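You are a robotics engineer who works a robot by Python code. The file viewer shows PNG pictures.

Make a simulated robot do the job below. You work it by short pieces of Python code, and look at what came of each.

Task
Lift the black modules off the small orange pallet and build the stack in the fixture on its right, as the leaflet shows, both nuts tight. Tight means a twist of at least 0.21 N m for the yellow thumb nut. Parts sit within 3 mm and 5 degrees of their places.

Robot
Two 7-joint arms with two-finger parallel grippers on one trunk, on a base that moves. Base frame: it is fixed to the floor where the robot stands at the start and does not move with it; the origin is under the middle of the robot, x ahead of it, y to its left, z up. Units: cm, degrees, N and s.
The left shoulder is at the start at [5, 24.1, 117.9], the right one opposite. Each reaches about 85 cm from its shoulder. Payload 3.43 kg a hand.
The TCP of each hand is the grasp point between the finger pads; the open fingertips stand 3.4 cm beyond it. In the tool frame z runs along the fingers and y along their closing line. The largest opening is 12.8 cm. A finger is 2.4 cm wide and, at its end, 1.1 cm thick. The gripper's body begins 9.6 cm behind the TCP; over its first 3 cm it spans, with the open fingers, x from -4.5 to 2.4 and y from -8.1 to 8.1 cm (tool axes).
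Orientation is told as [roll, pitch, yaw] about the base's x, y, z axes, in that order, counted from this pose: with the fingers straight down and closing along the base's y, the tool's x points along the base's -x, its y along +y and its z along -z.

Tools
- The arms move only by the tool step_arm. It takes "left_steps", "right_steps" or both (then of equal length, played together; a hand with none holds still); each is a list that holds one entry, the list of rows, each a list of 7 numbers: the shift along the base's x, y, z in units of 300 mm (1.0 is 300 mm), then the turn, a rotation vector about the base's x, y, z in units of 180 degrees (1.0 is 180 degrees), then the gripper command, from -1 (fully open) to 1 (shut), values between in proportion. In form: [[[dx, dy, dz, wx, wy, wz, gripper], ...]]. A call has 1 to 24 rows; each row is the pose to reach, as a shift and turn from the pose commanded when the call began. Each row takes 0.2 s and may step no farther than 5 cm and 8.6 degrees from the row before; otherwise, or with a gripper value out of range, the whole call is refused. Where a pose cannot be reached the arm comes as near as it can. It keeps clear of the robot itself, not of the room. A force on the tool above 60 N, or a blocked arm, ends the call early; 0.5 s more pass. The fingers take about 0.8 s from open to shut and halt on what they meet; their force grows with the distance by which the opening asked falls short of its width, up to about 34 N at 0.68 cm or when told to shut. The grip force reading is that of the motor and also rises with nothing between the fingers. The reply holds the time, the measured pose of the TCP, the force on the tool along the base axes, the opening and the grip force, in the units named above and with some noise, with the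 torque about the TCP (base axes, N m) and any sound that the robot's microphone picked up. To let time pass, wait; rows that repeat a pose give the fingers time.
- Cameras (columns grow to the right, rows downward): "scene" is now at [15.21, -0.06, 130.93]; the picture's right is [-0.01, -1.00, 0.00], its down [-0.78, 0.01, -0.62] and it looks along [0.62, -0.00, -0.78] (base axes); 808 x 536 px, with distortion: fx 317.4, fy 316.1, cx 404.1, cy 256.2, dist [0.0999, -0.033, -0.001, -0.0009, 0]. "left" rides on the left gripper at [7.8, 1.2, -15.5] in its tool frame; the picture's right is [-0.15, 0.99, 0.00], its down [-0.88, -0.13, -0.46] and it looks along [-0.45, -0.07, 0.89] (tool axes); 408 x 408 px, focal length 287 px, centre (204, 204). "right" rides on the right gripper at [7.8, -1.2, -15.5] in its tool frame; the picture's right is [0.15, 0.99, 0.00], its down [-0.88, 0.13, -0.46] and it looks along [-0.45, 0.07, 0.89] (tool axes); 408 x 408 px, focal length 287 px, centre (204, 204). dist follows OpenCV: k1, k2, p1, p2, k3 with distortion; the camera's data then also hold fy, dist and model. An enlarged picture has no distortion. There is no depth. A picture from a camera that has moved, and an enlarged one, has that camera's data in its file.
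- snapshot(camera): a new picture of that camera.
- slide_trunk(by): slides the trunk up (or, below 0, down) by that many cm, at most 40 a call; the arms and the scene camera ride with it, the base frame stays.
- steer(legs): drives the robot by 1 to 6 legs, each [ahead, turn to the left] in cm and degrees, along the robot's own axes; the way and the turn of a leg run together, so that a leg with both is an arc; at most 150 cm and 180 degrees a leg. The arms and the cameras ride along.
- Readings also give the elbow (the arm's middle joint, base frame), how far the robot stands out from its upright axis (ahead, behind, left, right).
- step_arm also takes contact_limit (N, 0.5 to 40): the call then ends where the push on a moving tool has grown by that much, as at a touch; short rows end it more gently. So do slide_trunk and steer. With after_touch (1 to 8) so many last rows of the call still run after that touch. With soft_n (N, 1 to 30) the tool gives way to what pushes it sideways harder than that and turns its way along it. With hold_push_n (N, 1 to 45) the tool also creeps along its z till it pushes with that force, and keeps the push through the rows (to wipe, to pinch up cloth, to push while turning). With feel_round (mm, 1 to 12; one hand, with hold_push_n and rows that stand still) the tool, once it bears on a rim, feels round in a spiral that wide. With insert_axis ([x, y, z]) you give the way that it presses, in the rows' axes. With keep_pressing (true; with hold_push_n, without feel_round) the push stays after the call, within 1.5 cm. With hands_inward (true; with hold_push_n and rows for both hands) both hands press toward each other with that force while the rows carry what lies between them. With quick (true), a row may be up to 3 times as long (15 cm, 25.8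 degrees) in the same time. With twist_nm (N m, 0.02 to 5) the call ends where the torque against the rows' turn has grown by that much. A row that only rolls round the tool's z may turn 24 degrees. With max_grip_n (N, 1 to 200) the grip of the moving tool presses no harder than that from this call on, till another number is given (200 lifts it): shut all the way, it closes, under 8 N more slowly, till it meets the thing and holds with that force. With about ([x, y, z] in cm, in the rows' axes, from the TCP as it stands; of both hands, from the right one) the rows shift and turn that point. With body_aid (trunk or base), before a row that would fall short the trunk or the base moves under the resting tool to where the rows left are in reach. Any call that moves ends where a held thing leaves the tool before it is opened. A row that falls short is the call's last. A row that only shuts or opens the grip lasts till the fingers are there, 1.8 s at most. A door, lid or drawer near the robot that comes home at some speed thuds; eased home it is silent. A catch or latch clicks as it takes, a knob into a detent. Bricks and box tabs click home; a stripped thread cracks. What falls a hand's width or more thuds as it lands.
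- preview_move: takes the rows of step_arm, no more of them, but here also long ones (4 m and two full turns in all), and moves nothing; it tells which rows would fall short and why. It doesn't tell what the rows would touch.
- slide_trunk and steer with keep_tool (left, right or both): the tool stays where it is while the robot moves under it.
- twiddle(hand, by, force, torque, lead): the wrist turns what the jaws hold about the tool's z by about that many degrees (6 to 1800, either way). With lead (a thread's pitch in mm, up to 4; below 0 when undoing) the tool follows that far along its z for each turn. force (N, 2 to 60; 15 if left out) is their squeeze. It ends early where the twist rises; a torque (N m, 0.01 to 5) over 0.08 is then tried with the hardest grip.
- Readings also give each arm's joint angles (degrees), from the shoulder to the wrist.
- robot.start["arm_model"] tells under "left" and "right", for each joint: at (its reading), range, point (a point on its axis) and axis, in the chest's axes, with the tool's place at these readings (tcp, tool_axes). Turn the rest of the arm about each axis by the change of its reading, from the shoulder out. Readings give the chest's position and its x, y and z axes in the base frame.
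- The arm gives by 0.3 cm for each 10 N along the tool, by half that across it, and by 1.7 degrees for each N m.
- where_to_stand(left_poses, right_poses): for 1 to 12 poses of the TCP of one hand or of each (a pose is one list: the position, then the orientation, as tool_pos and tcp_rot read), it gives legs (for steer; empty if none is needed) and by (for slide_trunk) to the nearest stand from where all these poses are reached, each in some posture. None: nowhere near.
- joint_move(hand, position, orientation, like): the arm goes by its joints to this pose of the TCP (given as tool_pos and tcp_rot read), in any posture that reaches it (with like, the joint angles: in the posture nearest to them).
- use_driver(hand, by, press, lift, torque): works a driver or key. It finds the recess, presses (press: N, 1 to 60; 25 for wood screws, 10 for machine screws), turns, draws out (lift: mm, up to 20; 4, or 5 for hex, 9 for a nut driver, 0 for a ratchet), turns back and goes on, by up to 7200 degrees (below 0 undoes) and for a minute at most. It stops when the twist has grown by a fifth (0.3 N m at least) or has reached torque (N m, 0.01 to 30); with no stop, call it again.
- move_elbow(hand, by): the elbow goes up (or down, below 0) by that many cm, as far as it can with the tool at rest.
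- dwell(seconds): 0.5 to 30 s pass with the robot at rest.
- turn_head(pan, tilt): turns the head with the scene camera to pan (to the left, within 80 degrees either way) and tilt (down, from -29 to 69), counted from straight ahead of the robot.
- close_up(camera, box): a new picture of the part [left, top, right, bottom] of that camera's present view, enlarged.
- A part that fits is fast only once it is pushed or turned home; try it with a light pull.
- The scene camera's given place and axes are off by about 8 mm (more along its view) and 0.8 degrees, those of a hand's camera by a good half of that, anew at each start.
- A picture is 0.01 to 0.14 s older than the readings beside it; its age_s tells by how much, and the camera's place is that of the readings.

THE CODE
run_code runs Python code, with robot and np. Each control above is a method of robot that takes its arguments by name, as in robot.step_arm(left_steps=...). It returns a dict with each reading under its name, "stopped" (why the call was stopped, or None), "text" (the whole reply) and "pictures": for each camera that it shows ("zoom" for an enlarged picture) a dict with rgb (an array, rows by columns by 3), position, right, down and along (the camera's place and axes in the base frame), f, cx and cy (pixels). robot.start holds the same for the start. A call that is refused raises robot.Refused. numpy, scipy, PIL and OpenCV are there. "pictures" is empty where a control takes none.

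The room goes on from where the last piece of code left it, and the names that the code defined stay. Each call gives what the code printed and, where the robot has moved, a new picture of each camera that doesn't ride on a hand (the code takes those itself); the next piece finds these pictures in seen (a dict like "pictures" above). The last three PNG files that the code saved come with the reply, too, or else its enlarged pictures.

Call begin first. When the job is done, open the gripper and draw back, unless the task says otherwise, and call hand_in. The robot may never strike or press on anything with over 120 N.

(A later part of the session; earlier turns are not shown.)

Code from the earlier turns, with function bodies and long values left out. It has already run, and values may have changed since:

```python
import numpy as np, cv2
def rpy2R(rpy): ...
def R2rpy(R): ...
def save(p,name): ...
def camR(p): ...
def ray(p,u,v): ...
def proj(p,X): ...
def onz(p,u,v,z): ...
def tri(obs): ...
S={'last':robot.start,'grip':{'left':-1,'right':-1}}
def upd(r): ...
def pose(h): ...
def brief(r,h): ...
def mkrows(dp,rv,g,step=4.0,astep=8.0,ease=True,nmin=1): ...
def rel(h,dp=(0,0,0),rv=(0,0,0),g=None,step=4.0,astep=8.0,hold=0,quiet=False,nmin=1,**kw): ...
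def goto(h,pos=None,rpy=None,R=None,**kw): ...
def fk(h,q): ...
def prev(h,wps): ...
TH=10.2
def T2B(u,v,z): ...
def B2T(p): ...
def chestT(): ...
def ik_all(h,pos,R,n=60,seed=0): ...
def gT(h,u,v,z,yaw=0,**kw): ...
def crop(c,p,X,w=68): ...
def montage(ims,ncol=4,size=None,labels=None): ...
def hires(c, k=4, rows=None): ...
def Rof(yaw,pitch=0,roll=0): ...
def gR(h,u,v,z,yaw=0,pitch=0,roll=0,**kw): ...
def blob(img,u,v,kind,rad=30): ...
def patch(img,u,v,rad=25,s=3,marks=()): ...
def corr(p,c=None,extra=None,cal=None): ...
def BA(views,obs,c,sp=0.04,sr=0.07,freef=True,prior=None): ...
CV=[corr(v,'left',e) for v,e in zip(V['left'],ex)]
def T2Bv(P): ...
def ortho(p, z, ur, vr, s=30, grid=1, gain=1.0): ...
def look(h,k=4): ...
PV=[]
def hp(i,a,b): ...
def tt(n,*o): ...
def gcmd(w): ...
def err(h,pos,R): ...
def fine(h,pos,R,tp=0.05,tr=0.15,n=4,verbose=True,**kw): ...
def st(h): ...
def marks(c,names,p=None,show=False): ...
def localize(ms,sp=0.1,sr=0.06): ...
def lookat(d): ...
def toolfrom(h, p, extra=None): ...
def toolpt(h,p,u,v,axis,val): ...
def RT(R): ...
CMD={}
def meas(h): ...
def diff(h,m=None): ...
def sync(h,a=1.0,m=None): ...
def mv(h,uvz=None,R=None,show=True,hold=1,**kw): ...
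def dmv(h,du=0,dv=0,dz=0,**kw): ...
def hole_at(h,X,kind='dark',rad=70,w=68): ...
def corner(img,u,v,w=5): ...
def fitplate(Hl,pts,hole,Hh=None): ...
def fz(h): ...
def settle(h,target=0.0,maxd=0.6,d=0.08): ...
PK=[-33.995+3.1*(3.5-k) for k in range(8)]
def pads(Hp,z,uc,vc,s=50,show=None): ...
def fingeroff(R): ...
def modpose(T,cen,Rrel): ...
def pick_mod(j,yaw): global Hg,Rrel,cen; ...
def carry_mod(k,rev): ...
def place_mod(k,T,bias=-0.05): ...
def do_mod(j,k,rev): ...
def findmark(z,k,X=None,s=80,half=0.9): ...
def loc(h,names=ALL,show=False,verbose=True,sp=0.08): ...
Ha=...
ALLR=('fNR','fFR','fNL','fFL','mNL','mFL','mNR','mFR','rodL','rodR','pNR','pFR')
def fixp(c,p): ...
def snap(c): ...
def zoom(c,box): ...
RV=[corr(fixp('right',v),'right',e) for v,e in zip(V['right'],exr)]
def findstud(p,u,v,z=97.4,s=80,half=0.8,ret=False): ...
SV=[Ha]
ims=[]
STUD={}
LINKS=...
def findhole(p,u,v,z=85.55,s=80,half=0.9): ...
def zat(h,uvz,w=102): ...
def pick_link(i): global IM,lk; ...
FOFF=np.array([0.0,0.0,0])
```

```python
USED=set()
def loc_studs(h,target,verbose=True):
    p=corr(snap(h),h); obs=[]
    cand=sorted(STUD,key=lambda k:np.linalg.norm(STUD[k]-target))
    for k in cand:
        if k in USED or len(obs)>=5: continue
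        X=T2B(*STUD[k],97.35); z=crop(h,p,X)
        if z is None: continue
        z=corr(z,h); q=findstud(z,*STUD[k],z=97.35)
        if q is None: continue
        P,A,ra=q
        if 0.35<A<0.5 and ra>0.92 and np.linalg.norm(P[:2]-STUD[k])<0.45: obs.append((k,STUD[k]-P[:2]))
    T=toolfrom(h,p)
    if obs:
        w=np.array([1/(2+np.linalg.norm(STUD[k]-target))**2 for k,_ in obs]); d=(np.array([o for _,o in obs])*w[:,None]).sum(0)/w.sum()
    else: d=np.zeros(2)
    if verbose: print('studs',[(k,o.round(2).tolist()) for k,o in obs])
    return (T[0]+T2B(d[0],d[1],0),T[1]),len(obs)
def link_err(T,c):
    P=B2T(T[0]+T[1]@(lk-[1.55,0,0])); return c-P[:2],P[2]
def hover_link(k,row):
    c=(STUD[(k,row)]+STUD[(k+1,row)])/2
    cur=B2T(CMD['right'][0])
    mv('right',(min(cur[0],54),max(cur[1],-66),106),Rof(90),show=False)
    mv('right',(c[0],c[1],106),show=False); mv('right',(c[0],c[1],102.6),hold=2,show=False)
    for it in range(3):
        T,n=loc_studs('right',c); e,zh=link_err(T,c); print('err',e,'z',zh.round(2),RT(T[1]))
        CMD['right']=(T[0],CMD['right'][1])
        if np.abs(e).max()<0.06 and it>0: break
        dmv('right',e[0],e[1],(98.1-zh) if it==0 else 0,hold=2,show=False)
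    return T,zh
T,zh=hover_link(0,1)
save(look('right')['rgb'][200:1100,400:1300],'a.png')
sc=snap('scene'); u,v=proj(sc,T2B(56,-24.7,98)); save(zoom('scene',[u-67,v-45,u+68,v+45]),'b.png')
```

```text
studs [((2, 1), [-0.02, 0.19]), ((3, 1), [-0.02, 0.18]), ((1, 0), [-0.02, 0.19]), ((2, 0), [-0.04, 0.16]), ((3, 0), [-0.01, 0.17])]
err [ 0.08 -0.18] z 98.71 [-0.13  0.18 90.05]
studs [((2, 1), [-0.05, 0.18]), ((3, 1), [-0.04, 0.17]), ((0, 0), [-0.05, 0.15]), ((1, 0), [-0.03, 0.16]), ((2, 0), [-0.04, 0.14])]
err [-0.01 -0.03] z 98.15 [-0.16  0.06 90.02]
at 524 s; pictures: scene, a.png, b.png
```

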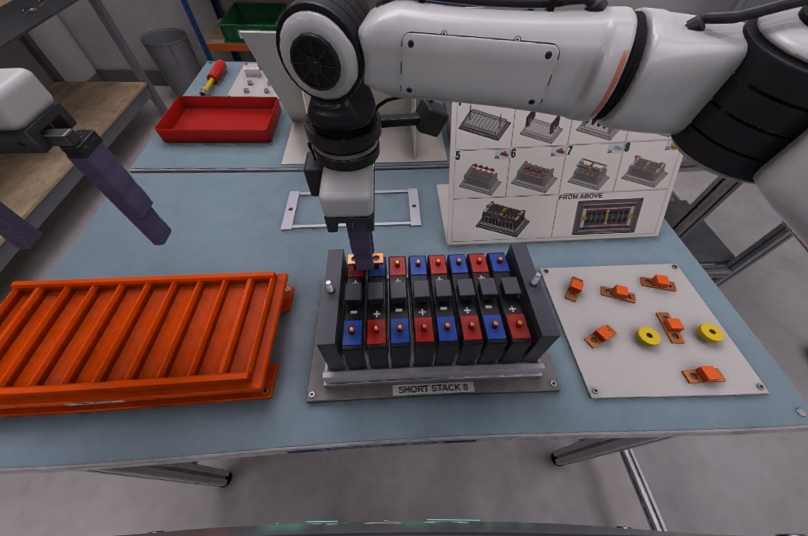

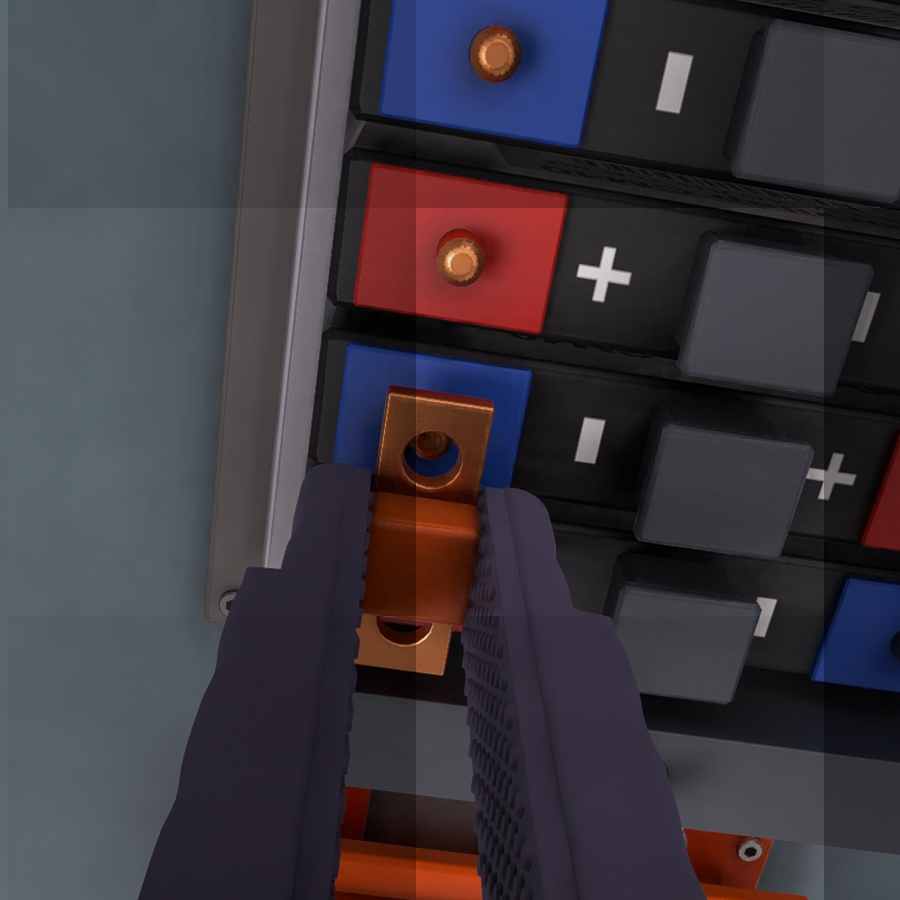

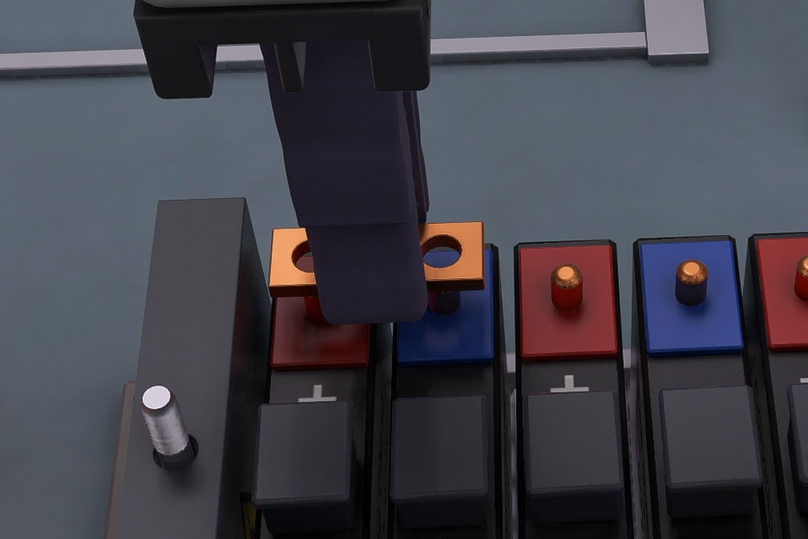

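```python
def seat_link(k,row,zh):
    z0=B2T(CMD['right'][0])[2]; off=z0-zh
    r=dmv('right',0,0,96.7-zh,contact_limit=3,step=0.25,hold=2,show=False)
    if r['stopped']:
        print('stopped at hole level',B2T(CMD['right'][0])[2]-off)
        if B2T(CMD['right'][0])[2]-off>96.95: return False
    if not settle('right',1.5,maxd=0.7,d=0.08): return False
    print('level',B2T(meas('right')[0])[2]-off)
    mv('right',g=gcmd(2.6),hold=2,show=False); dmv('right',0,0,3,step=1.5,hold=2)
    USED.update([(k,row),(k+1,row)]); c=(STUD[(k,row)]+STUD[(k+1,row)])/2
    z=zat('right',(c[0],c[1]-0.5,96.6),136); LP.append(z['rgb']); return True
LP=[]
print(seat_link(0,1,zh)); save(LP[-1],'a.png')
sc=snap('scene'); u,v=proj(sc,T2B(56,-24.7,98)); save(zoom('scene',[u-67,v-45,u+68,v+45]),'b.png')
```

```text
settled after 0.32 fz 2.68 z 100.2
level 96.41206074337774
right at [ 56.39 -24.81 103.18] [-0.06  0.13 90.06] dev [ 0.24 -0.17 -0.02] [-0.13 -0.06  0.06] F [-0.1  0.1  0.2] Tq [ 0.04 -0.02 -0.01] w 2.61 gf 0.1 []
True
at 531 s; pictures: scene, a.png, b.png
```

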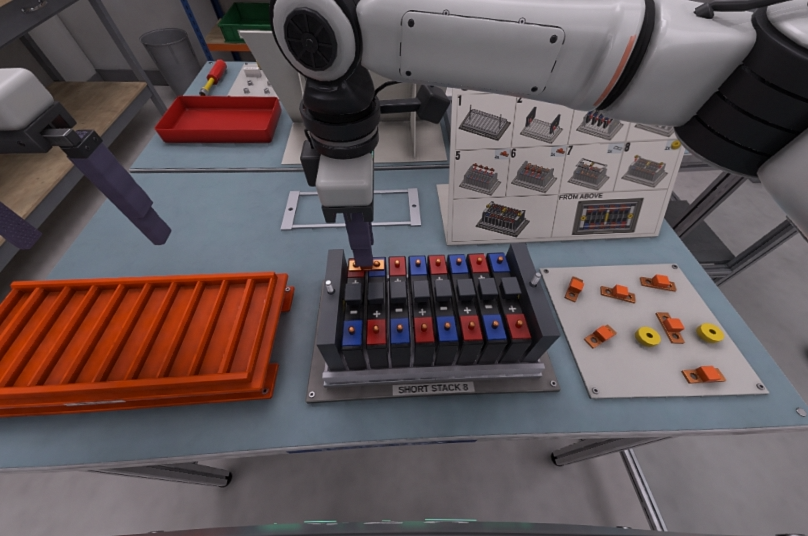

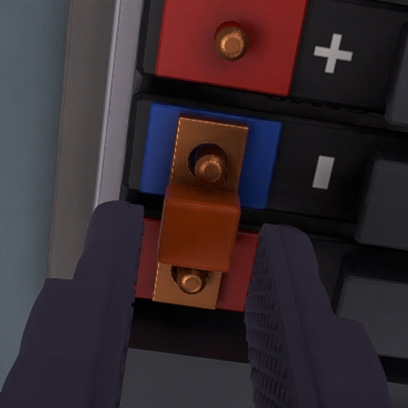

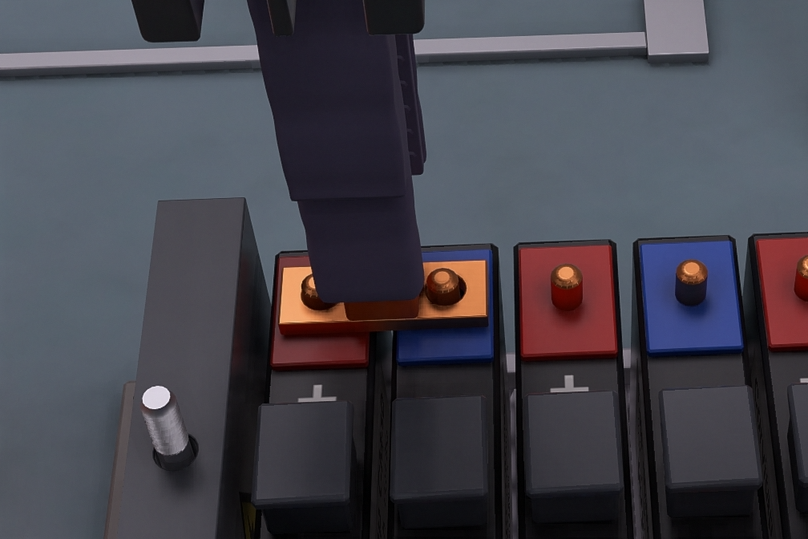

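```python
def do_link(i,k,row):
    if not pick_link(i): print('pick failed'); return False
    T,zh=hover_link(k,row); return seat_link(k,row,zh)
for i,k in [(7,2),(4,4),(2,6)]:
    ok=do_link(i,k,1); print('==',i,k,ok)
    if not ok: break
save(montage(LP,4),'a.png')
```

```text
link 7 [ 41.95 -73.64] A 0.58 tool [ 42.05 -73.83  92.01] [-0.1  -0.11 91.34]
right at [ 41.96 -73.72  89.19] [-0.01 -0.04 91.8 ] dev [ 0.   -0.08 -0.11] [ 0.04 -0.    0.2 ] F [ 0.  -0.1  0. ] Tq [ 0.01  0.01 -0.02] w 1.79 gf 27.2 []
near hole in tool [1.52 0.02 3.63] 0.56
right at [ 42.03 -73.62  94.75] [ 0.08 -0.06 91.76] dev [ 0.08  0.02 -0.05] [0.06 0.08 0.16] F [-0.1  0.2 -0.3] Tq [0. 0. 0.] w 1.79 gf 27.0 []
studs [((4, 1), [-0.07, 0.01]), ((5, 1), [-0.06, -0.0]), ((2, 0), [-0.06, -0.02]), ((3, 0), [-0.04, 0.0]), ((4, 0), [-0.07, 0.0])]
err [ 0.02 -0.1 ] z 98.95 [-0.04  0.18 90.15]
studs [((4, 1), [-0.09, 0.01]), ((5, 1), [-0.08, 0.01]), ((2, 0), [-0.06, -0.05]), ((3, 0), [-0.03, -0.02]), ((4, 0), [-0.06, -0.01])]
err [-0.1   0.02] z 98.21 [-0.13  0.23 90.07]
studs [((4, 1), [-0.05, 0.08]), ((5, 1), [-0.05, 0.06]), ((2, 0), [-0.04, 0.07]), ((3, 0), [-0.02, 0.08]), ((4, 0), [-0.05, 0.08])]
err [ 0.09 -0.06] z 98.06 [ 0.04  0.27 90.24]
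settled after 0.32 fz 2.32 z 100.01
level 96.50207018895347
right at [ 56.11 -31.14 103.08] [-0.01  0.25 90.2 ] dev [-0.04 -0.21  0.06] [-0.25 -0.01  0.2 ] F [ 0.2 -0.1  0.1] Tq [-0.   -0.01  0.02] w 2.6 gf 0.1 []
== 7 2 True
link 4 [ 48.36 -61.8 ] A 0.57 tool [ 48.52 -61.81  91.94] [  0.46   0.15 115.74]
right at [ 48.3  -61.75  89.22] [  0.27   0.18 115.81] dev [-0.05  0.05 -0.08] [-0.28  0.16 -0.19] F [0.2 0.3 0.3] Tq [-0.02  0.01  0.  ] w 1.81 gf 33.3 []
near hole in tool [1.55 0.02 3.68] 0.55
right at [ 48.21 -61.67  94.96] [  0.31   0.09 115.75] dev [-0.14  0.13  0.16] [-0.22  0.24 -0.25] F [-0.4 -0.  -0. ] Tq [ 0.    0.01 -0.03] w 1.81 gf 33.6 []
studs [((6, 1), [0.0, 0.2]), ((7, 1), [0.01, 0.18]), ((4, 0), [-0.03, 0.2]), ((5, 0), [-0.0, 0.21]), ((3, 0), [-0.01, 0.2])]
err [ 0.17 -0.21] z 98.99 [-0.01  0.05 90.12]
studs [((6, 1), [-0.07, 0.1]), ((7, 1), [-0.09, 0.06]), ((4, 0), [-0.13, 0.11]), ((5, 0), [-0.1, 0.12]), ((3, 0), [-0.1, 0.12])]
err [-0.02  0.04] z 98.04 [-0.01 -0.01 90.19]
settled after 0.16 fz 1.61 z 100.22
level 96.75147412853914
right at [ 56.35 -37.23 103.23] [-0.1   0.04 90.17] dev [ 0.19 -0.11  0.02] [-0.04 -0.1   0.17] F [ 0.3 -0.3  0.4] Tq [ 0.02 -0.02  0.  ] w 2.58 gf 0.1 []
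== 4 4 True
link 2 [ 56.03 -67.89] A 0.59 tool [ 56.24 -68.03  92.14] [ 0.17  0.25 69.55]
right at [ 55.95 -67.92  89.22] [ 0.25  0.25 69.61] dev [-0.08 -0.03 -0.08] [-0.14  0.32  0.11] F [-0.3 -0.3  0.1] Tq [ 0.01 -0.   -0.01] w 1.79 gf 27.0 []
near hole in tool [1.47 0.02 3.68] 0.56
right at [ 56.02 -67.86  94.88] [ 0.19  0.22 69.61] dev [-0.01  0.03  0.08] [-0.14  0.26  0.11] F [0.1 0.1 0. ] Tq [-0.01  0.02 -0.01] w 1.76 gf 27.2 []
studs [((6, 0), [0.1, 0.04]), ((7, 0), [0.12, 0.05]), ((5, 0), [0.12, 0.03])]
err [-0.03 -0.08] z 98.9 [ 0.15  0.21 90.12]
studs [((6, 0), [-0.07, 0.29]), ((7, 0), [-0.05, 0.27]), ((5, 0), [-0.05, 0.32])]
err [ 0.16 -0.06] z 97.9 [ 0.05  0.22 90.05]
studs [((6, 0), [-0.05, 0.07]), ((7, 0), [-0.03, 0.07]), ((5, 0), [-0.04, 0.07])]
err [-0.09  0.02] z 98.03 [-0.01  0.1  90.04]
settled after 0.4 fz 2.2 z 99.98
level 96.48887958388158
right at [ 56.09 -43.41 102.98] [ 0.06  0.2  90.15] dev [-0.06 -0.07  0.01] [-0.2   0.06  0.15] F [-0.1 -0.5  0.6] Tq [-0.03 -0.   -0.01] w 2.6 gf 0.0 []
== 2 6 True
at 603 s; pictures: scene, a.png
```

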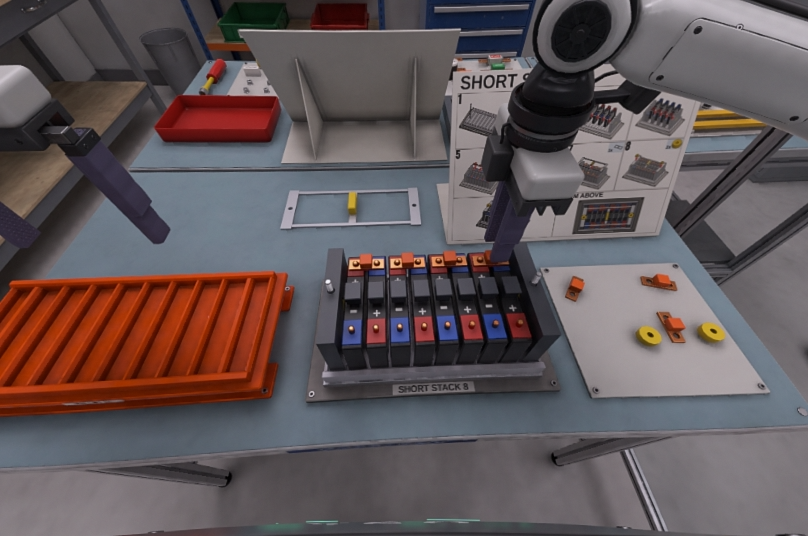

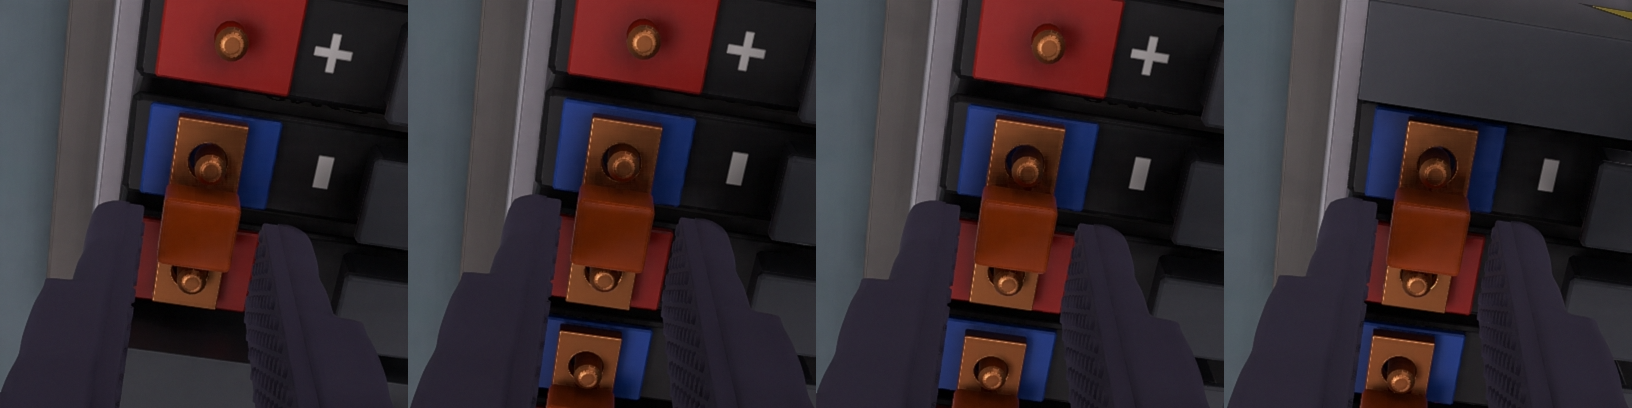

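```python
for i,k in [(5,1),(3,3),(1,5)]:
    ok=do_link(i,k,0); print('==',i,k,ok)
    if not ok: break
save(montage(LP[4:],3),'a.png')
if ok:
    mv('right',(50,-40,108),show=False); mv('right',(53,-34,112),Rof(0),g=-1,hold=3)
    T,e=loc('right',ALLR); Hr=corr(hires('right'),'right',e); save(ortho(Hr,96.65,(42,60),(-50,-18),s=50),'b.png')
```

```text
link 5 [ 49.56 -73.05] A 0.57 tool [ 49.73 -73.25  92.  ] [ 0.33  0.3  -3.64]
right at [ 49.57 -73.1   89.32] [ 0.21  0.38 -3.62] dev [ 0.01 -0.05  0.02] [0.23 0.37 0.08] F [ 0. -0.  0.] Tq [-0.03  0.01  0.  ] w 1.79 gf 33.2 []
near hole in tool [1.43 0.04 3.78] 0.54
right at [ 49.46 -73.12  94.86] [ 0.31  0.38 -3.63] dev [-0.1  -0.07  0.06] [0.33 0.36 0.07] F [-0.4  0.5 -0.2] Tq [ 0.   -0.03 -0.01] w 1.79 gf 33.1 []
studs [((0, 0), [0.05, 0.05]), ((3, 0), [0.08, 0.04]), ((4, 0), [0.07, 0.04])]
err [ 0.14 -0.2 ] z 98.84 [ 0.02  0.05 89.98]
studs [((0, 0), [0.13, -0.13]), ((3, 0), [0.14, -0.08]), ((4, 0), [0.12, -0.06]), ((5, 0), [0.13, -0.04])]
err [0.04 0.04] z 98.18 [-0.09 -0.02 90.09]
settled after 0.24 fz 2.56 z 100.24
level 96.53882686410975
right at [ 45.81 -28.09 103.23] [-0.18  0.02 89.99] dev [ 0.09 -0.11 -0.01] [-0.02 -0.18 -0.01] F [-0.2 -0.3  0.5] Tq [ 0.   -0.03  0.01] w 2.62 gf 0.1 []
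== 5 1 True
link 3 [ 57.89 -75.68] A 0.58 tool [ 58.06 -75.73  91.96] [ 0.25  0.12 74.13]
right at [ 57.81 -75.7   89.23] [ 0.01  0.11 74.11] dev [-0.08 -0.02 -0.07] [-0.11  0.04 -0.19] F [-0.1  0.1  0.2] Tq [-0.03 -0.    0.  ] w 1.8 gf 27.5 []
near hole in tool [1.52 0.01 3.69] 0.55
right at [ 57.79 -75.66  94.78] [ 0.07  0.2  74.15] dev [-0.1   0.02 -0.02] [-0.18  0.12 -0.15] F [-0.   0.1 -0.1] Tq [-0.01  0.   -0.02] w 1.8 gf 27.4 []
studs [((5, 0), [-0.23, 0.19]), ((6, 0), [-0.23, 0.2])]
err [ 0.12 -0.18] z 98.96 [ 0.07  0.12 90.04]
studs [((5, 0), [0.07, 0.19]), ((6, 0), [0.07, 0.2]), ((7, 0), [0.09, 0.21])]
err [-0.05  0.08] z 98.1 [ 0.13  0.14 90.  ]
studs [((5, 0), [-0.1, 0.12]), ((6, 0), [-0.1, 0.09])]
err [ 0.08 -0.04] z 97.93 [ 0.02  0.06 90.04]
settled after 0.32 fz 2.86 z 100.07
level 96.50506456209615
right at [ 45.75 -34.15 103.24] [ 0.04  0.03 90.  ] dev [ 0.01 -0.12  0.17] [-0.03  0.04  0.  ] F [ 0.1 -0.   0.2] Tq [-0.01  0.   -0.01] w 2.58 gf 0.1 []
== 3 3 True
link 1 [ 57.39 -60.95] A 0.58 tool [ 57.47 -61.07  91.95] [  0.06   0.04 145.11]
right at [ 57.44 -61.02  89.44] [  0.15   0.12 145.12] dev [ 0.05 -0.07  0.14] [-0.19 -0.02 -0.28] F [ 0.1 -0.2 -0.1] Tq [-0.01 -0.01 -0.03] w 1.77 gf 33.7 []
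near hole in tool [1.51 0.03 3.89] 0.57
right at [ 57.39 -60.98  94.93] [  0.04   0.01 145.11] dev [ 0.   -0.03  0.13] [-0.04  0.02 -0.29] F [-0.3 -0.1  0.1] Tq [0.02 0.04 0.01] w 1.77 gf 33.5 []
studs []
err [ 0.08 -0.06] z 98.87 [ 0.16 -0.03 90.2 ]
studs [((7, 0), [0.06, 0.06])]
err [-0.06 -0.11] z 98.03 [ 0.16 -0.01 90.03]
studs []
err [-0.11  0.09] z 98.11 [ 0.18 -0.01 90.1 ]
settled after 0.24 fz 2.7 z 100.35
level 96.57099613546703
right at [ 45.63 -40.35 103.3 ] [ 0.16  0.06 90.15] dev [-0.14 -0.13 -0.05] [-0.06  0.16  0.15] F [-0.3 -0.3  0.1] Tq [-0.   -0.01 -0.02] w 2.6 gf 0.1 []
== 1 5 True
right at [ 53.08 -33.99 112.03] [0.05 0.28 0.03] dev [0.08 0.01 0.03] [0.05 0.28 0.03] F [ 0.1  0.1 -0.1] Tq [0.   0.02 0.04] w 12.77 gf 0.1 []
loc ['fNL', 'mFL', 'rodL', 'rodR', 'pFR'] res 0.82 e [ 0.03 -0.09  0.01] [0.05 0.03 0.06] tool [ 53.1  -34.05 112.05] [0.1  0.3  0.09]
at 683 s; pictures: scene, a.png, b.png
```

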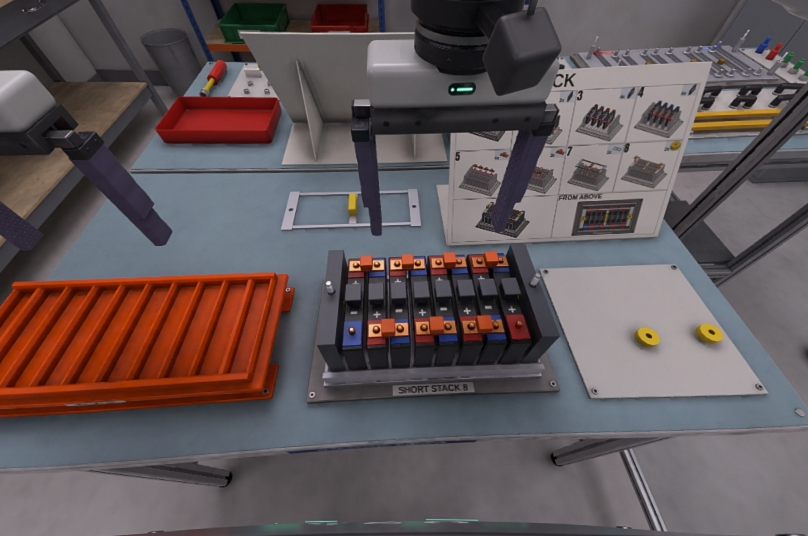

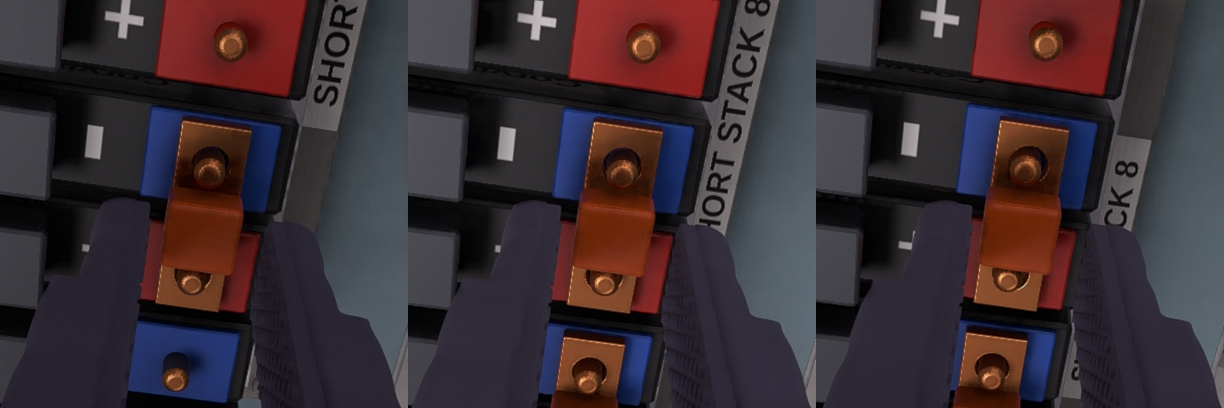

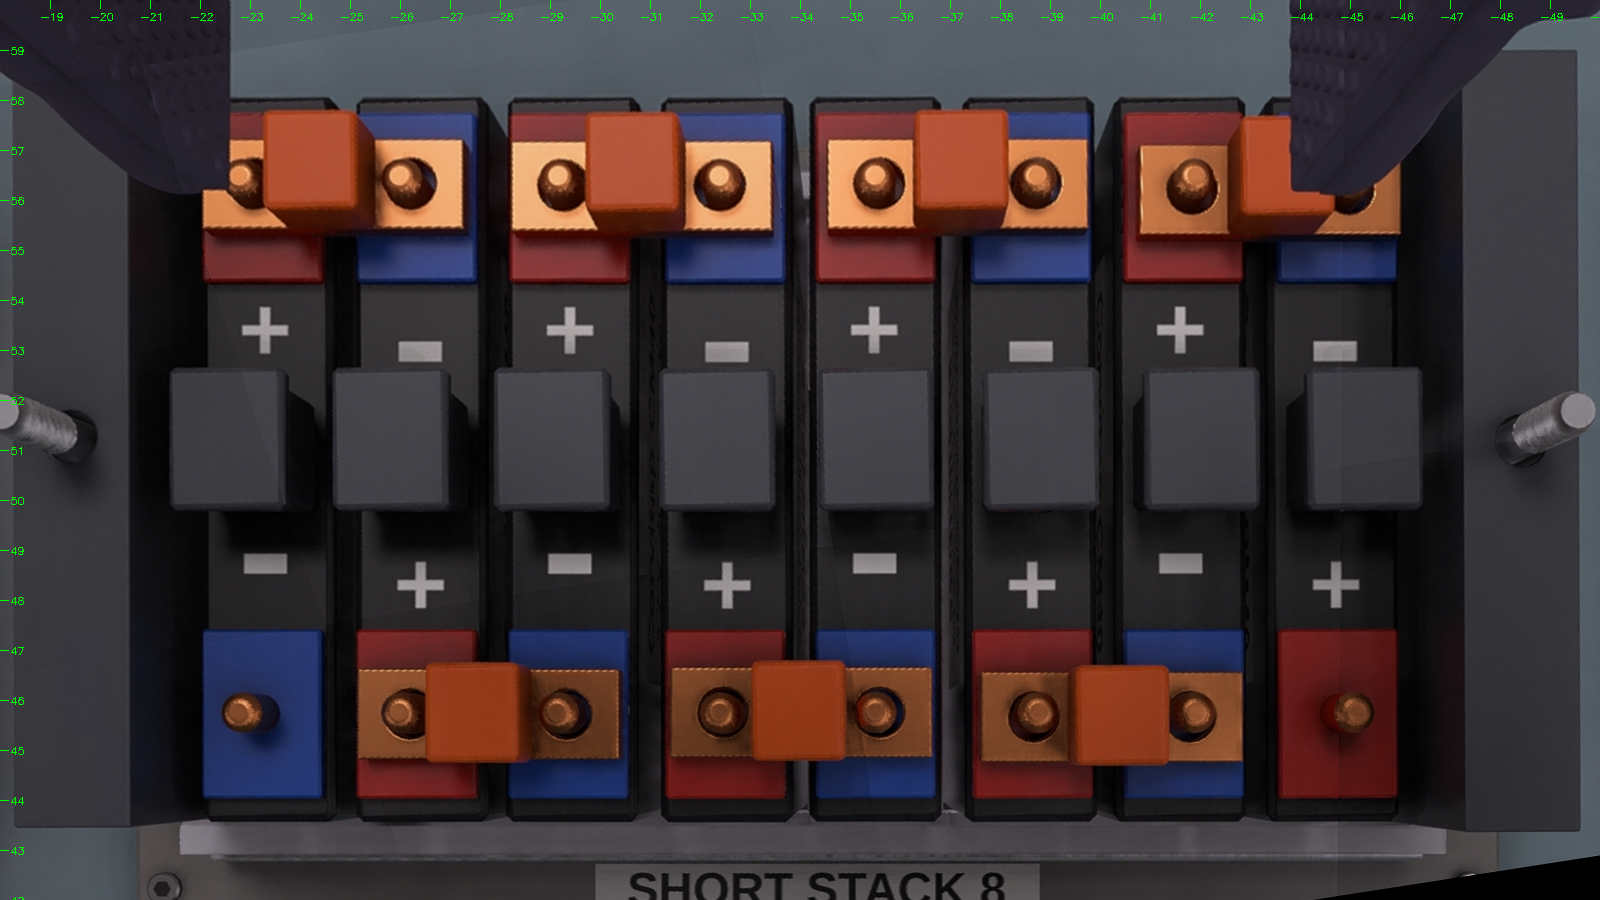

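```python
mv('right',(50,-62,106),Rof(0),show=False)
X,e=tri([(CV[0],857,1075),(CV[2],(1362-816)*2,574*2),(CV[4],(1596-816)*2,(999-612)*2),(CV[10],(1140-1088)*3+1,(686-408)*3+1)]); print('frR',B2T(X),e)
X,e=tri([(CV[1],1250,1150),(CV[11],125*3+1,(1192-816)*3+1),(PV[0],827,1115)]); print('frL',B2T(X),e)
save(np.vstack([ortho(CV[9],85.5,(73,88),(-37,-2),s=40),ortho(PV[0],85.5,(73,88),(-37,-2),s=40)]),'a.png')
for pit in (0,-10,-20):
    print(pit,prev('left',[(T2B(65,-15,105),[0,pit,TH]),(T2B(80.5,-19.6,100),[0,pit,TH]),(T2B(80.5,-19.6,89.5),[0,pit,TH])])[:300])
```

```text
frR [ 80.98 -33.8   85.21] [0.03 0.07 0.05 0.12]
frL [80.76 -6.39 85.35] [0.07 0.02 0.07]
0 left hand would fall short: row 2, 3 (row 2: the arm is stretched; short by 2.6 cm and 0.0 degrees; no clear posture reaches the last pose from here; it does with the base 10.0 cm ahead and 0.0 to the left; it does with the tool turned by [5.0, -30.0, 0.0] degrees about the base axes; with body_aid 
-10 every row is in reach
-20 every row is in reach
at 685 s; pictures: scene, a.png
```

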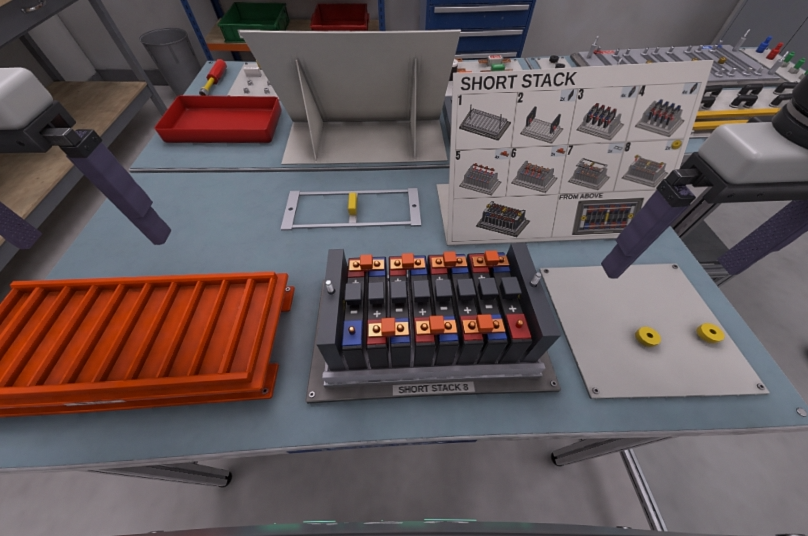

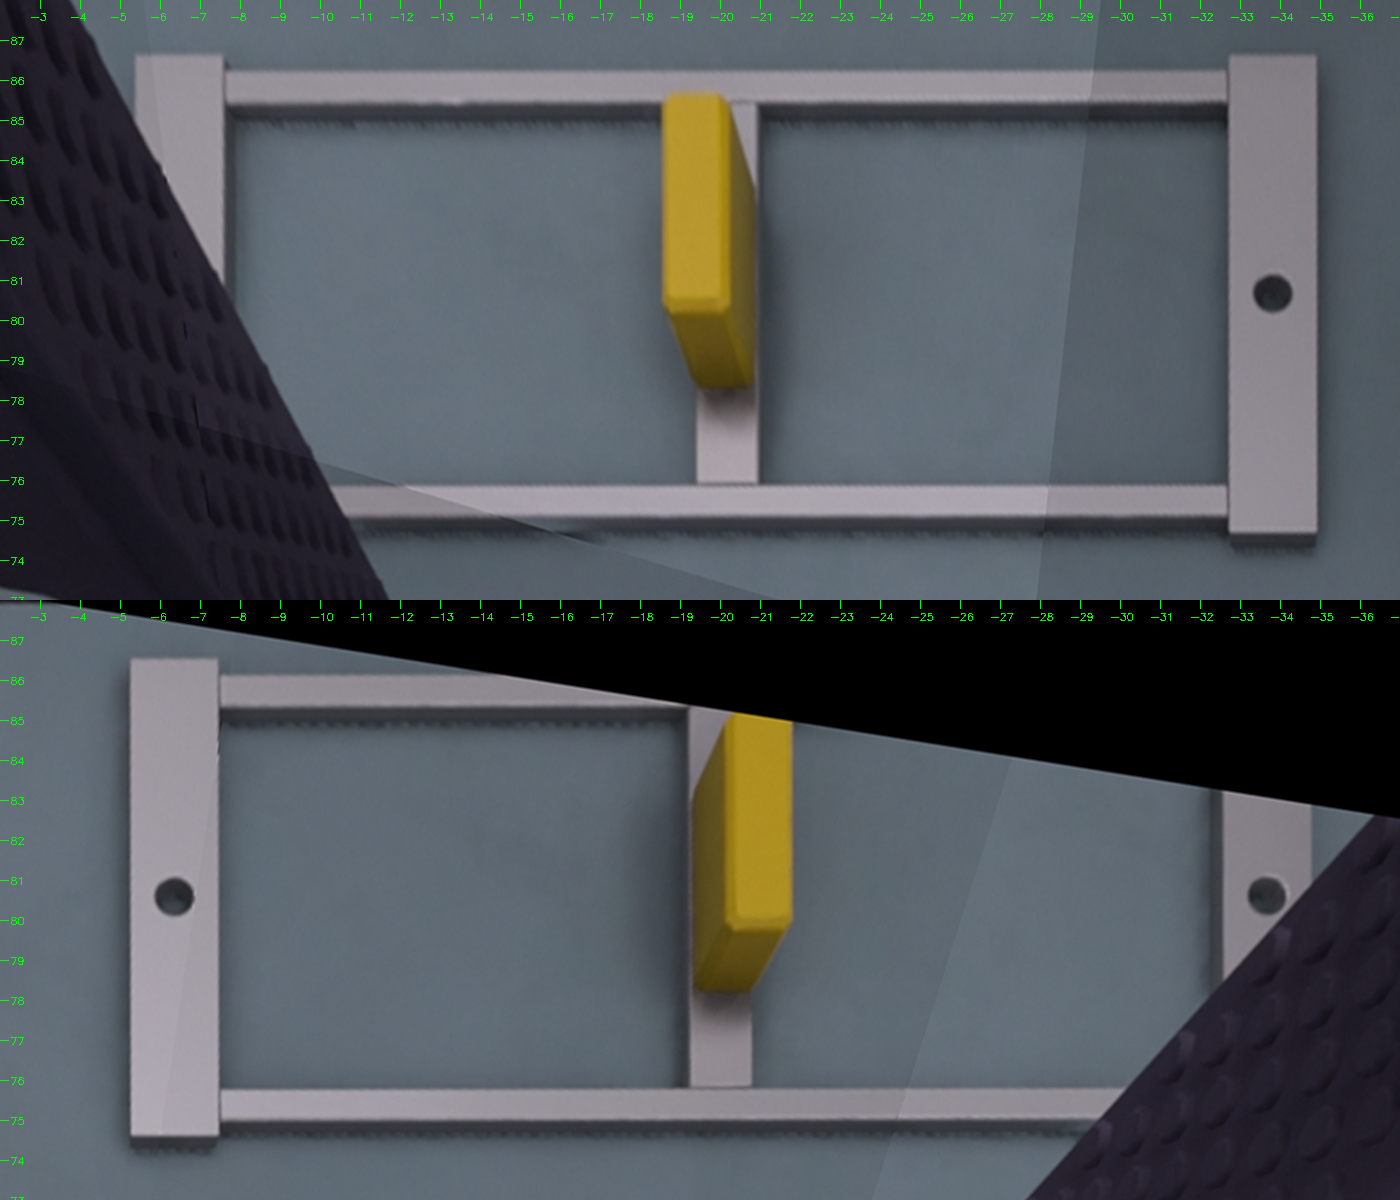

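```python
CMD['left']=meas('left'); RF=Rof(0,-14); print(B2T(RF[:,2]),B2T(CMD['left'][0]))
mv('left',(66,-12,106),RF,g=gcmd(3.2)); mv('left',(78,-20.1,98)); mv('left',(79.3,-20.1,93),hold=3); print(S['last']['left_joint angles'])
Hf=look('left'); save(Hf,'a.png'); save(ortho(Hf,85.4,(73,88),(-37,-2),s=40),'b.png')
```

```text
[ 0.24  0.   -0.97] [ 55.06   5.21 109.01]
left at [ 65.86 -12.13 105.98] [  0.38 -13.96  -0.06] dev [-0.14 -0.13 -0.02] [0.37 0.04 0.04] F [-0.9  0.4  0.6] Tq [ 0.01 -0.02 -0.01] w 3.18 gf 0.1 []
left at [ 77.59 -20.22  98.21] [  0.25 -14.03  -0.05] dev [-0.41 -0.12  0.21] [ 0.25 -0.03  0.01] F [0.2 0.3 1.2] Tq [ 0.02 -0.04  0.02] w 3.18 gf 0.1 []
left at [ 79.26 -20.23  93.09] [  0.17 -14.08  -0.11] dev [-0.04 -0.13  0.09] [ 0.17 -0.08 -0.07] F [ 0.5  0.2 -0.3] Tq [ 0.02  0.03 -0.03] w 3.18 gf 0.0 []
[86.7, 9.5, -98.3, 48.4, 83.4, -70.9, 43.7]
at 690 s; pictures: scene, a.png, b.png
```

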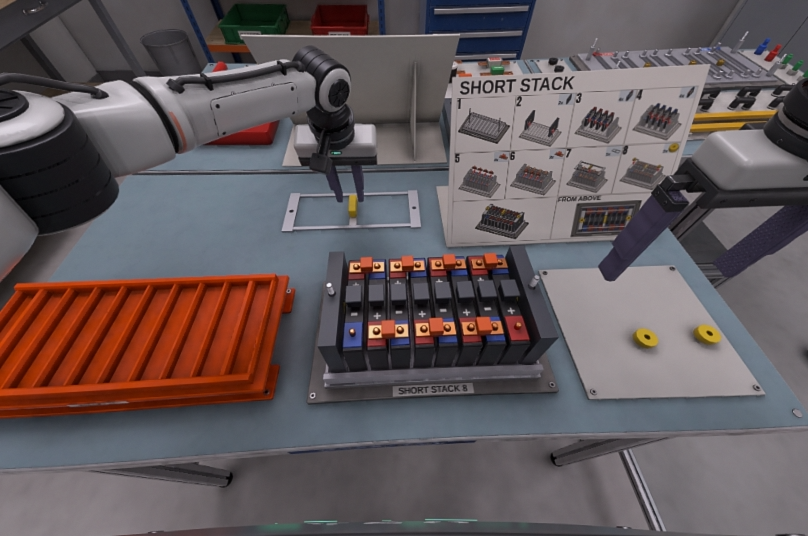

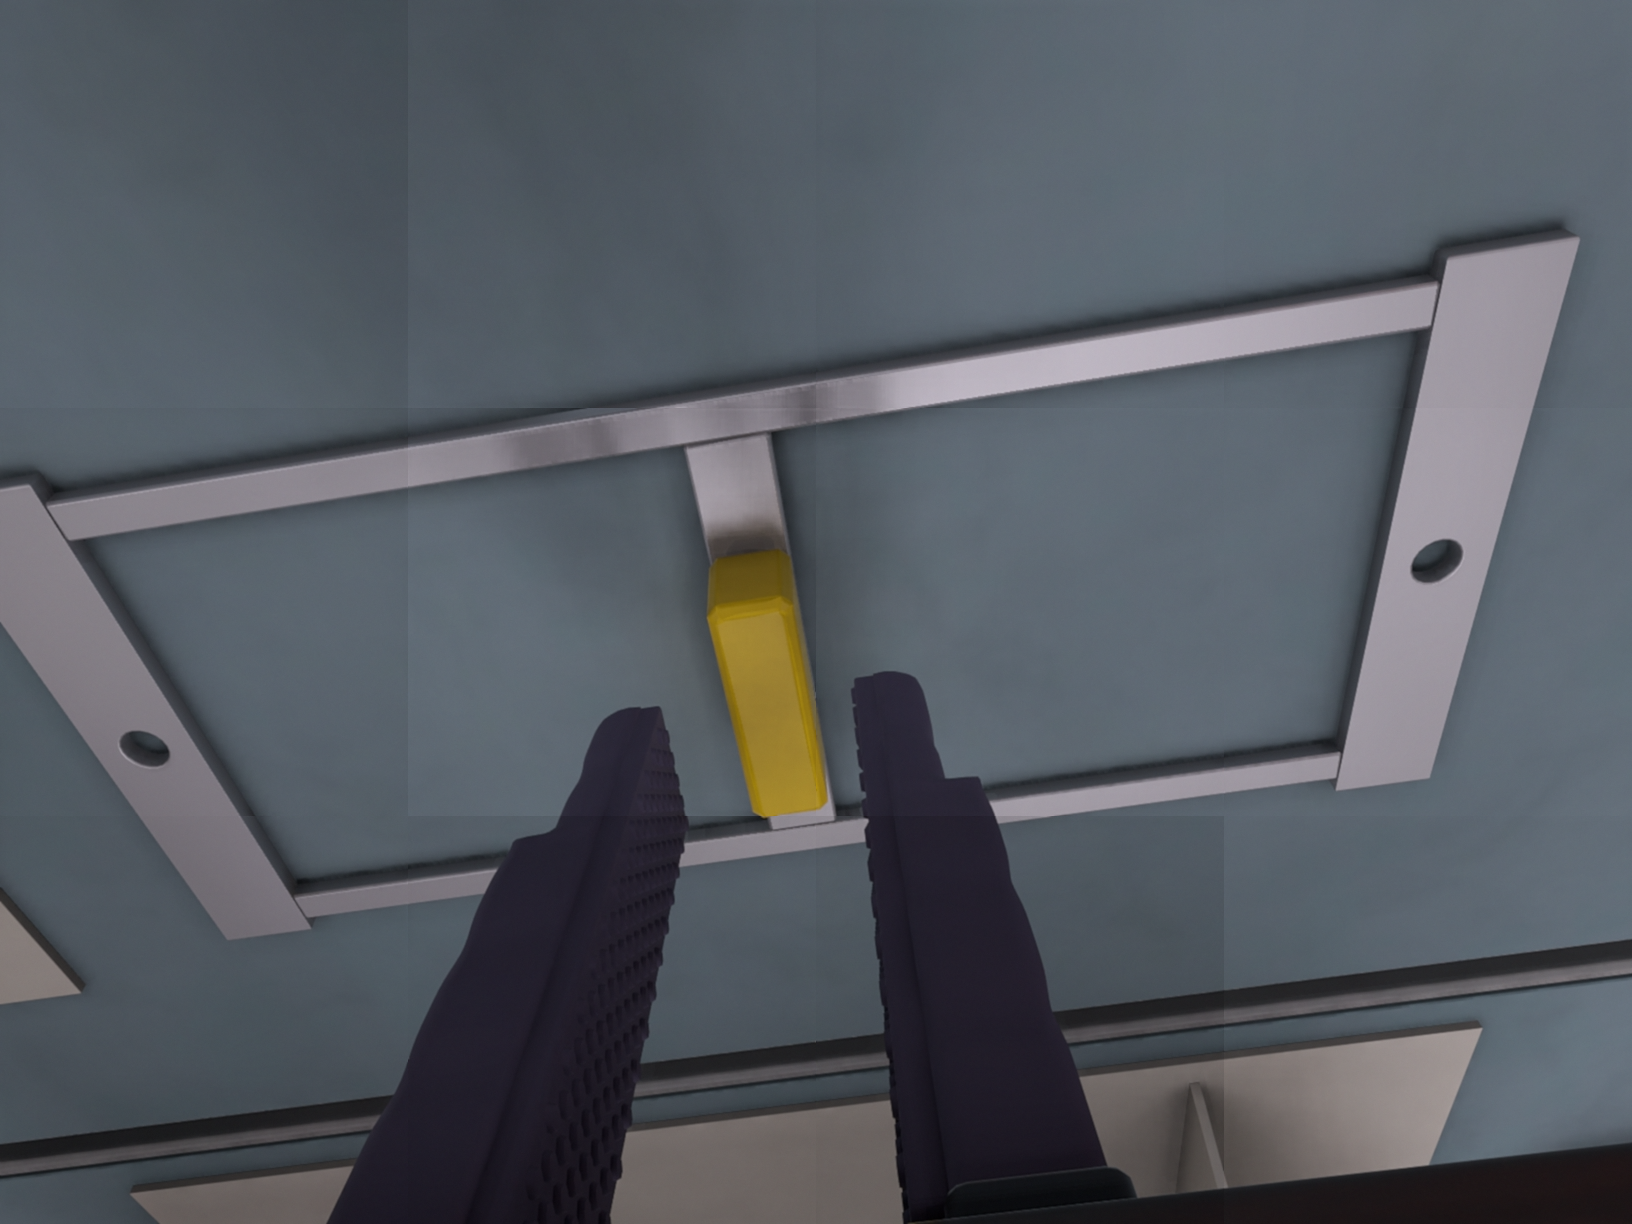

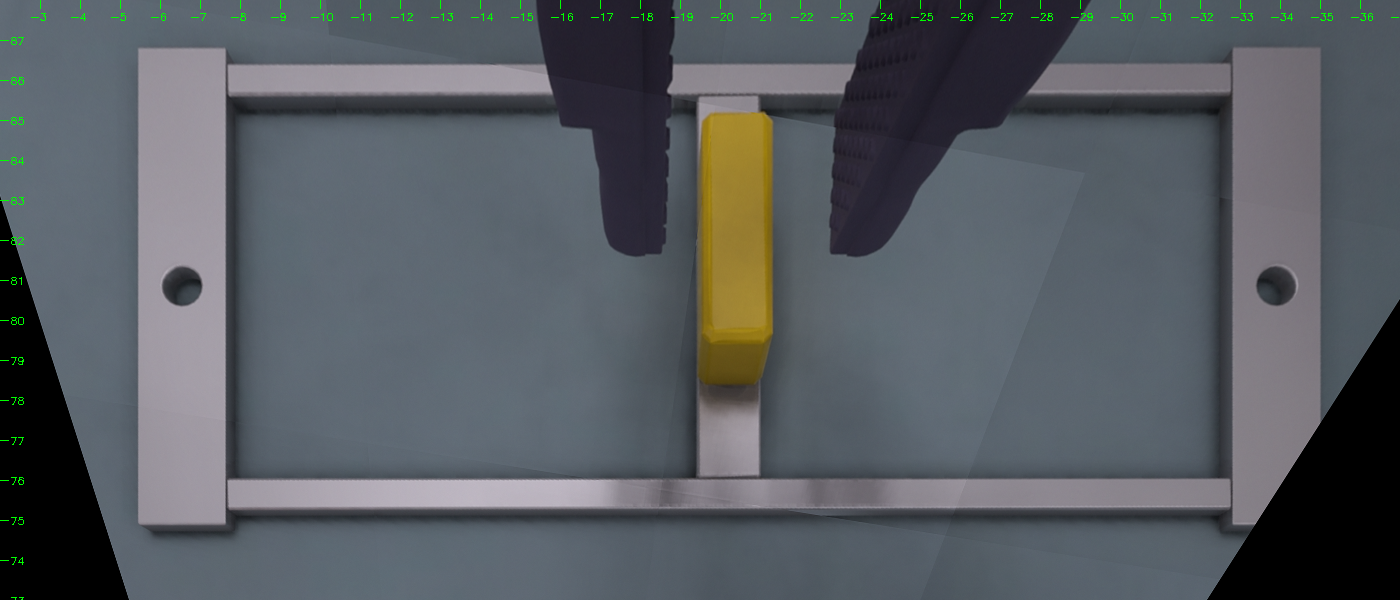

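```python
CMD['left']=(toolfrom('left',Hf)[0],CMD['left'][1])
mv('left',(80.3,-20.27,91.3))
r=mv('left',(80.3,-20.27,89.35),contact_limit=3,step=0.4,hold=2)
def findring(p,u,v,z,s=100,half=0.85,rad=0.5):
    # hole rim: circle of strongest edge
    im=ortho(p,z,(u-half,u+half),(v-half,v+half),s=s,grid=0); g=cv2.GaussianBlur(im.astype(np.float32).mean(2),(0,0),1.5)
    from scipy.ndimage import map_coordinates
    th=np.linspace(0,2*np.pi,72,endpoint=False); n=g.shape[0]; best=(-1e9,)
    for rr in (rad-0.02,rad,rad+0.02):
      for cy in np.arange(n/2-30,n/2+30,1.):
        cx=np.arange(n/2-30,n/2+30,1.)[:,None]
        f=lambda r_: map_coordinates(g,[cy+0*cx+r_*s*np.sin(th),cx+r_*s*np.cos(th)],order=1,mode='nearest')
        sc_=np.sqrt(np.abs(f(rr+0.03)-f(rr-0.03))).mean(1); j=sc_.argmax()
        if sc_[j]>best[0]: best=(sc_[j],cx[j,0],cy,rr)
    _,cx,cy,rr=best; im=im.copy(); cv2.circle(im,(int(cx),int(cy)),int(rr*s),(0,255,0),1)
    return np.array([u+half-(cy+.5)/s,v+half-(cx+.5)/s,z]),im
if not r['stopped']:
    mv('left',g=gcmd(1.6),hold=2); mv('left',g=1,hold=3)
    Hg=look('left'); Tg=toolfrom('left',Hg)
    (a,i1),(b,i2)=findring(Hg,80.88,-6.55,85.4),findring(Hg,80.88,-33.9,85.4); print(a,b,np.linalg.norm(a-b))
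    fh=[Tg[1].T@(T2B(*x)-Tg[0]) for x in (a,b)]; fn=Tg[1].T@np.array([0,0,1.]); print(fh)
    dmv('left',0,0,1,step=0.5,hold=2); dmv('left',-1,0,4,step=1.5,hold=3)
    Hl=look('left'); save(Hl,'a.png'); save(np.hstack([i1,i2]),'b.png')
```

```text
left at [ 80.16 -20.38  91.35] [  0.34 -14.13  -0.14] dev [-0.14 -0.11  0.05] [ 0.33 -0.13 -0.06] F [-0.2  0.3 -0.4] Tq [ 0.01 -0.01 -0.01] w 3.18 gf 0.0 []
left at [ 80.26 -20.36  89.35] [  0.17 -14.05  -0.1 ] dev [-0.04 -0.09  0.  ] [ 0.17 -0.05 -0.06] F [ 0.3 -0.2 -0.3] Tq [-0.03 -0.01  0.  ] w 3.18 gf 0.1 []
left at [ 80.26 -20.33  89.36] [  0.21 -14.06  -0.1 ] dev [-0.04 -0.06  0.01] [ 0.2  -0.06 -0.05] F [0.1 0.6 0.2] Tq [0.02 0.03 0.  ] w 1.61 gf 1.0 []
left at [ 80.31 -20.45  89.25] [  0.33 -13.99  -0.12] dev [ 0.01 -0.18 -0.1 ] [ 0.32  0.01 -0.03] F [-0.2  0.3  0.4] Tq [0.02 0.03 0.02] w 1.52 gf 33.7 []
[80.78 -6.78 85.4 ] [ 80.78 -33.94  85.4 ] 27.159999999999997
[array([ 0.51, 13.65,  3.92]), array([  0.45, -13.51,   3.77])]
left at [ 80.22 -20.14  90.28] [  0.29 -14.04  -0.06] dev [-0.08  0.13 -0.07] [ 0.29 -0.04  0.01] F [ 0.1 -0.3 -0.9] Tq [-0.01  0.01  0.  ] w 1.52 gf 34.0 []
left at [ 79.11 -20.21  94.24] [  0.22 -14.08   0.13] dev [-0.19  0.06 -0.11] [ 0.22 -0.08  0.18] F [ 0.   0.3 -1.1] Tq [ 0.02  0.03 -0.01] w 1.52 gf 33.3 []
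at 697 s; pictures: scene, a.png, b.png
```

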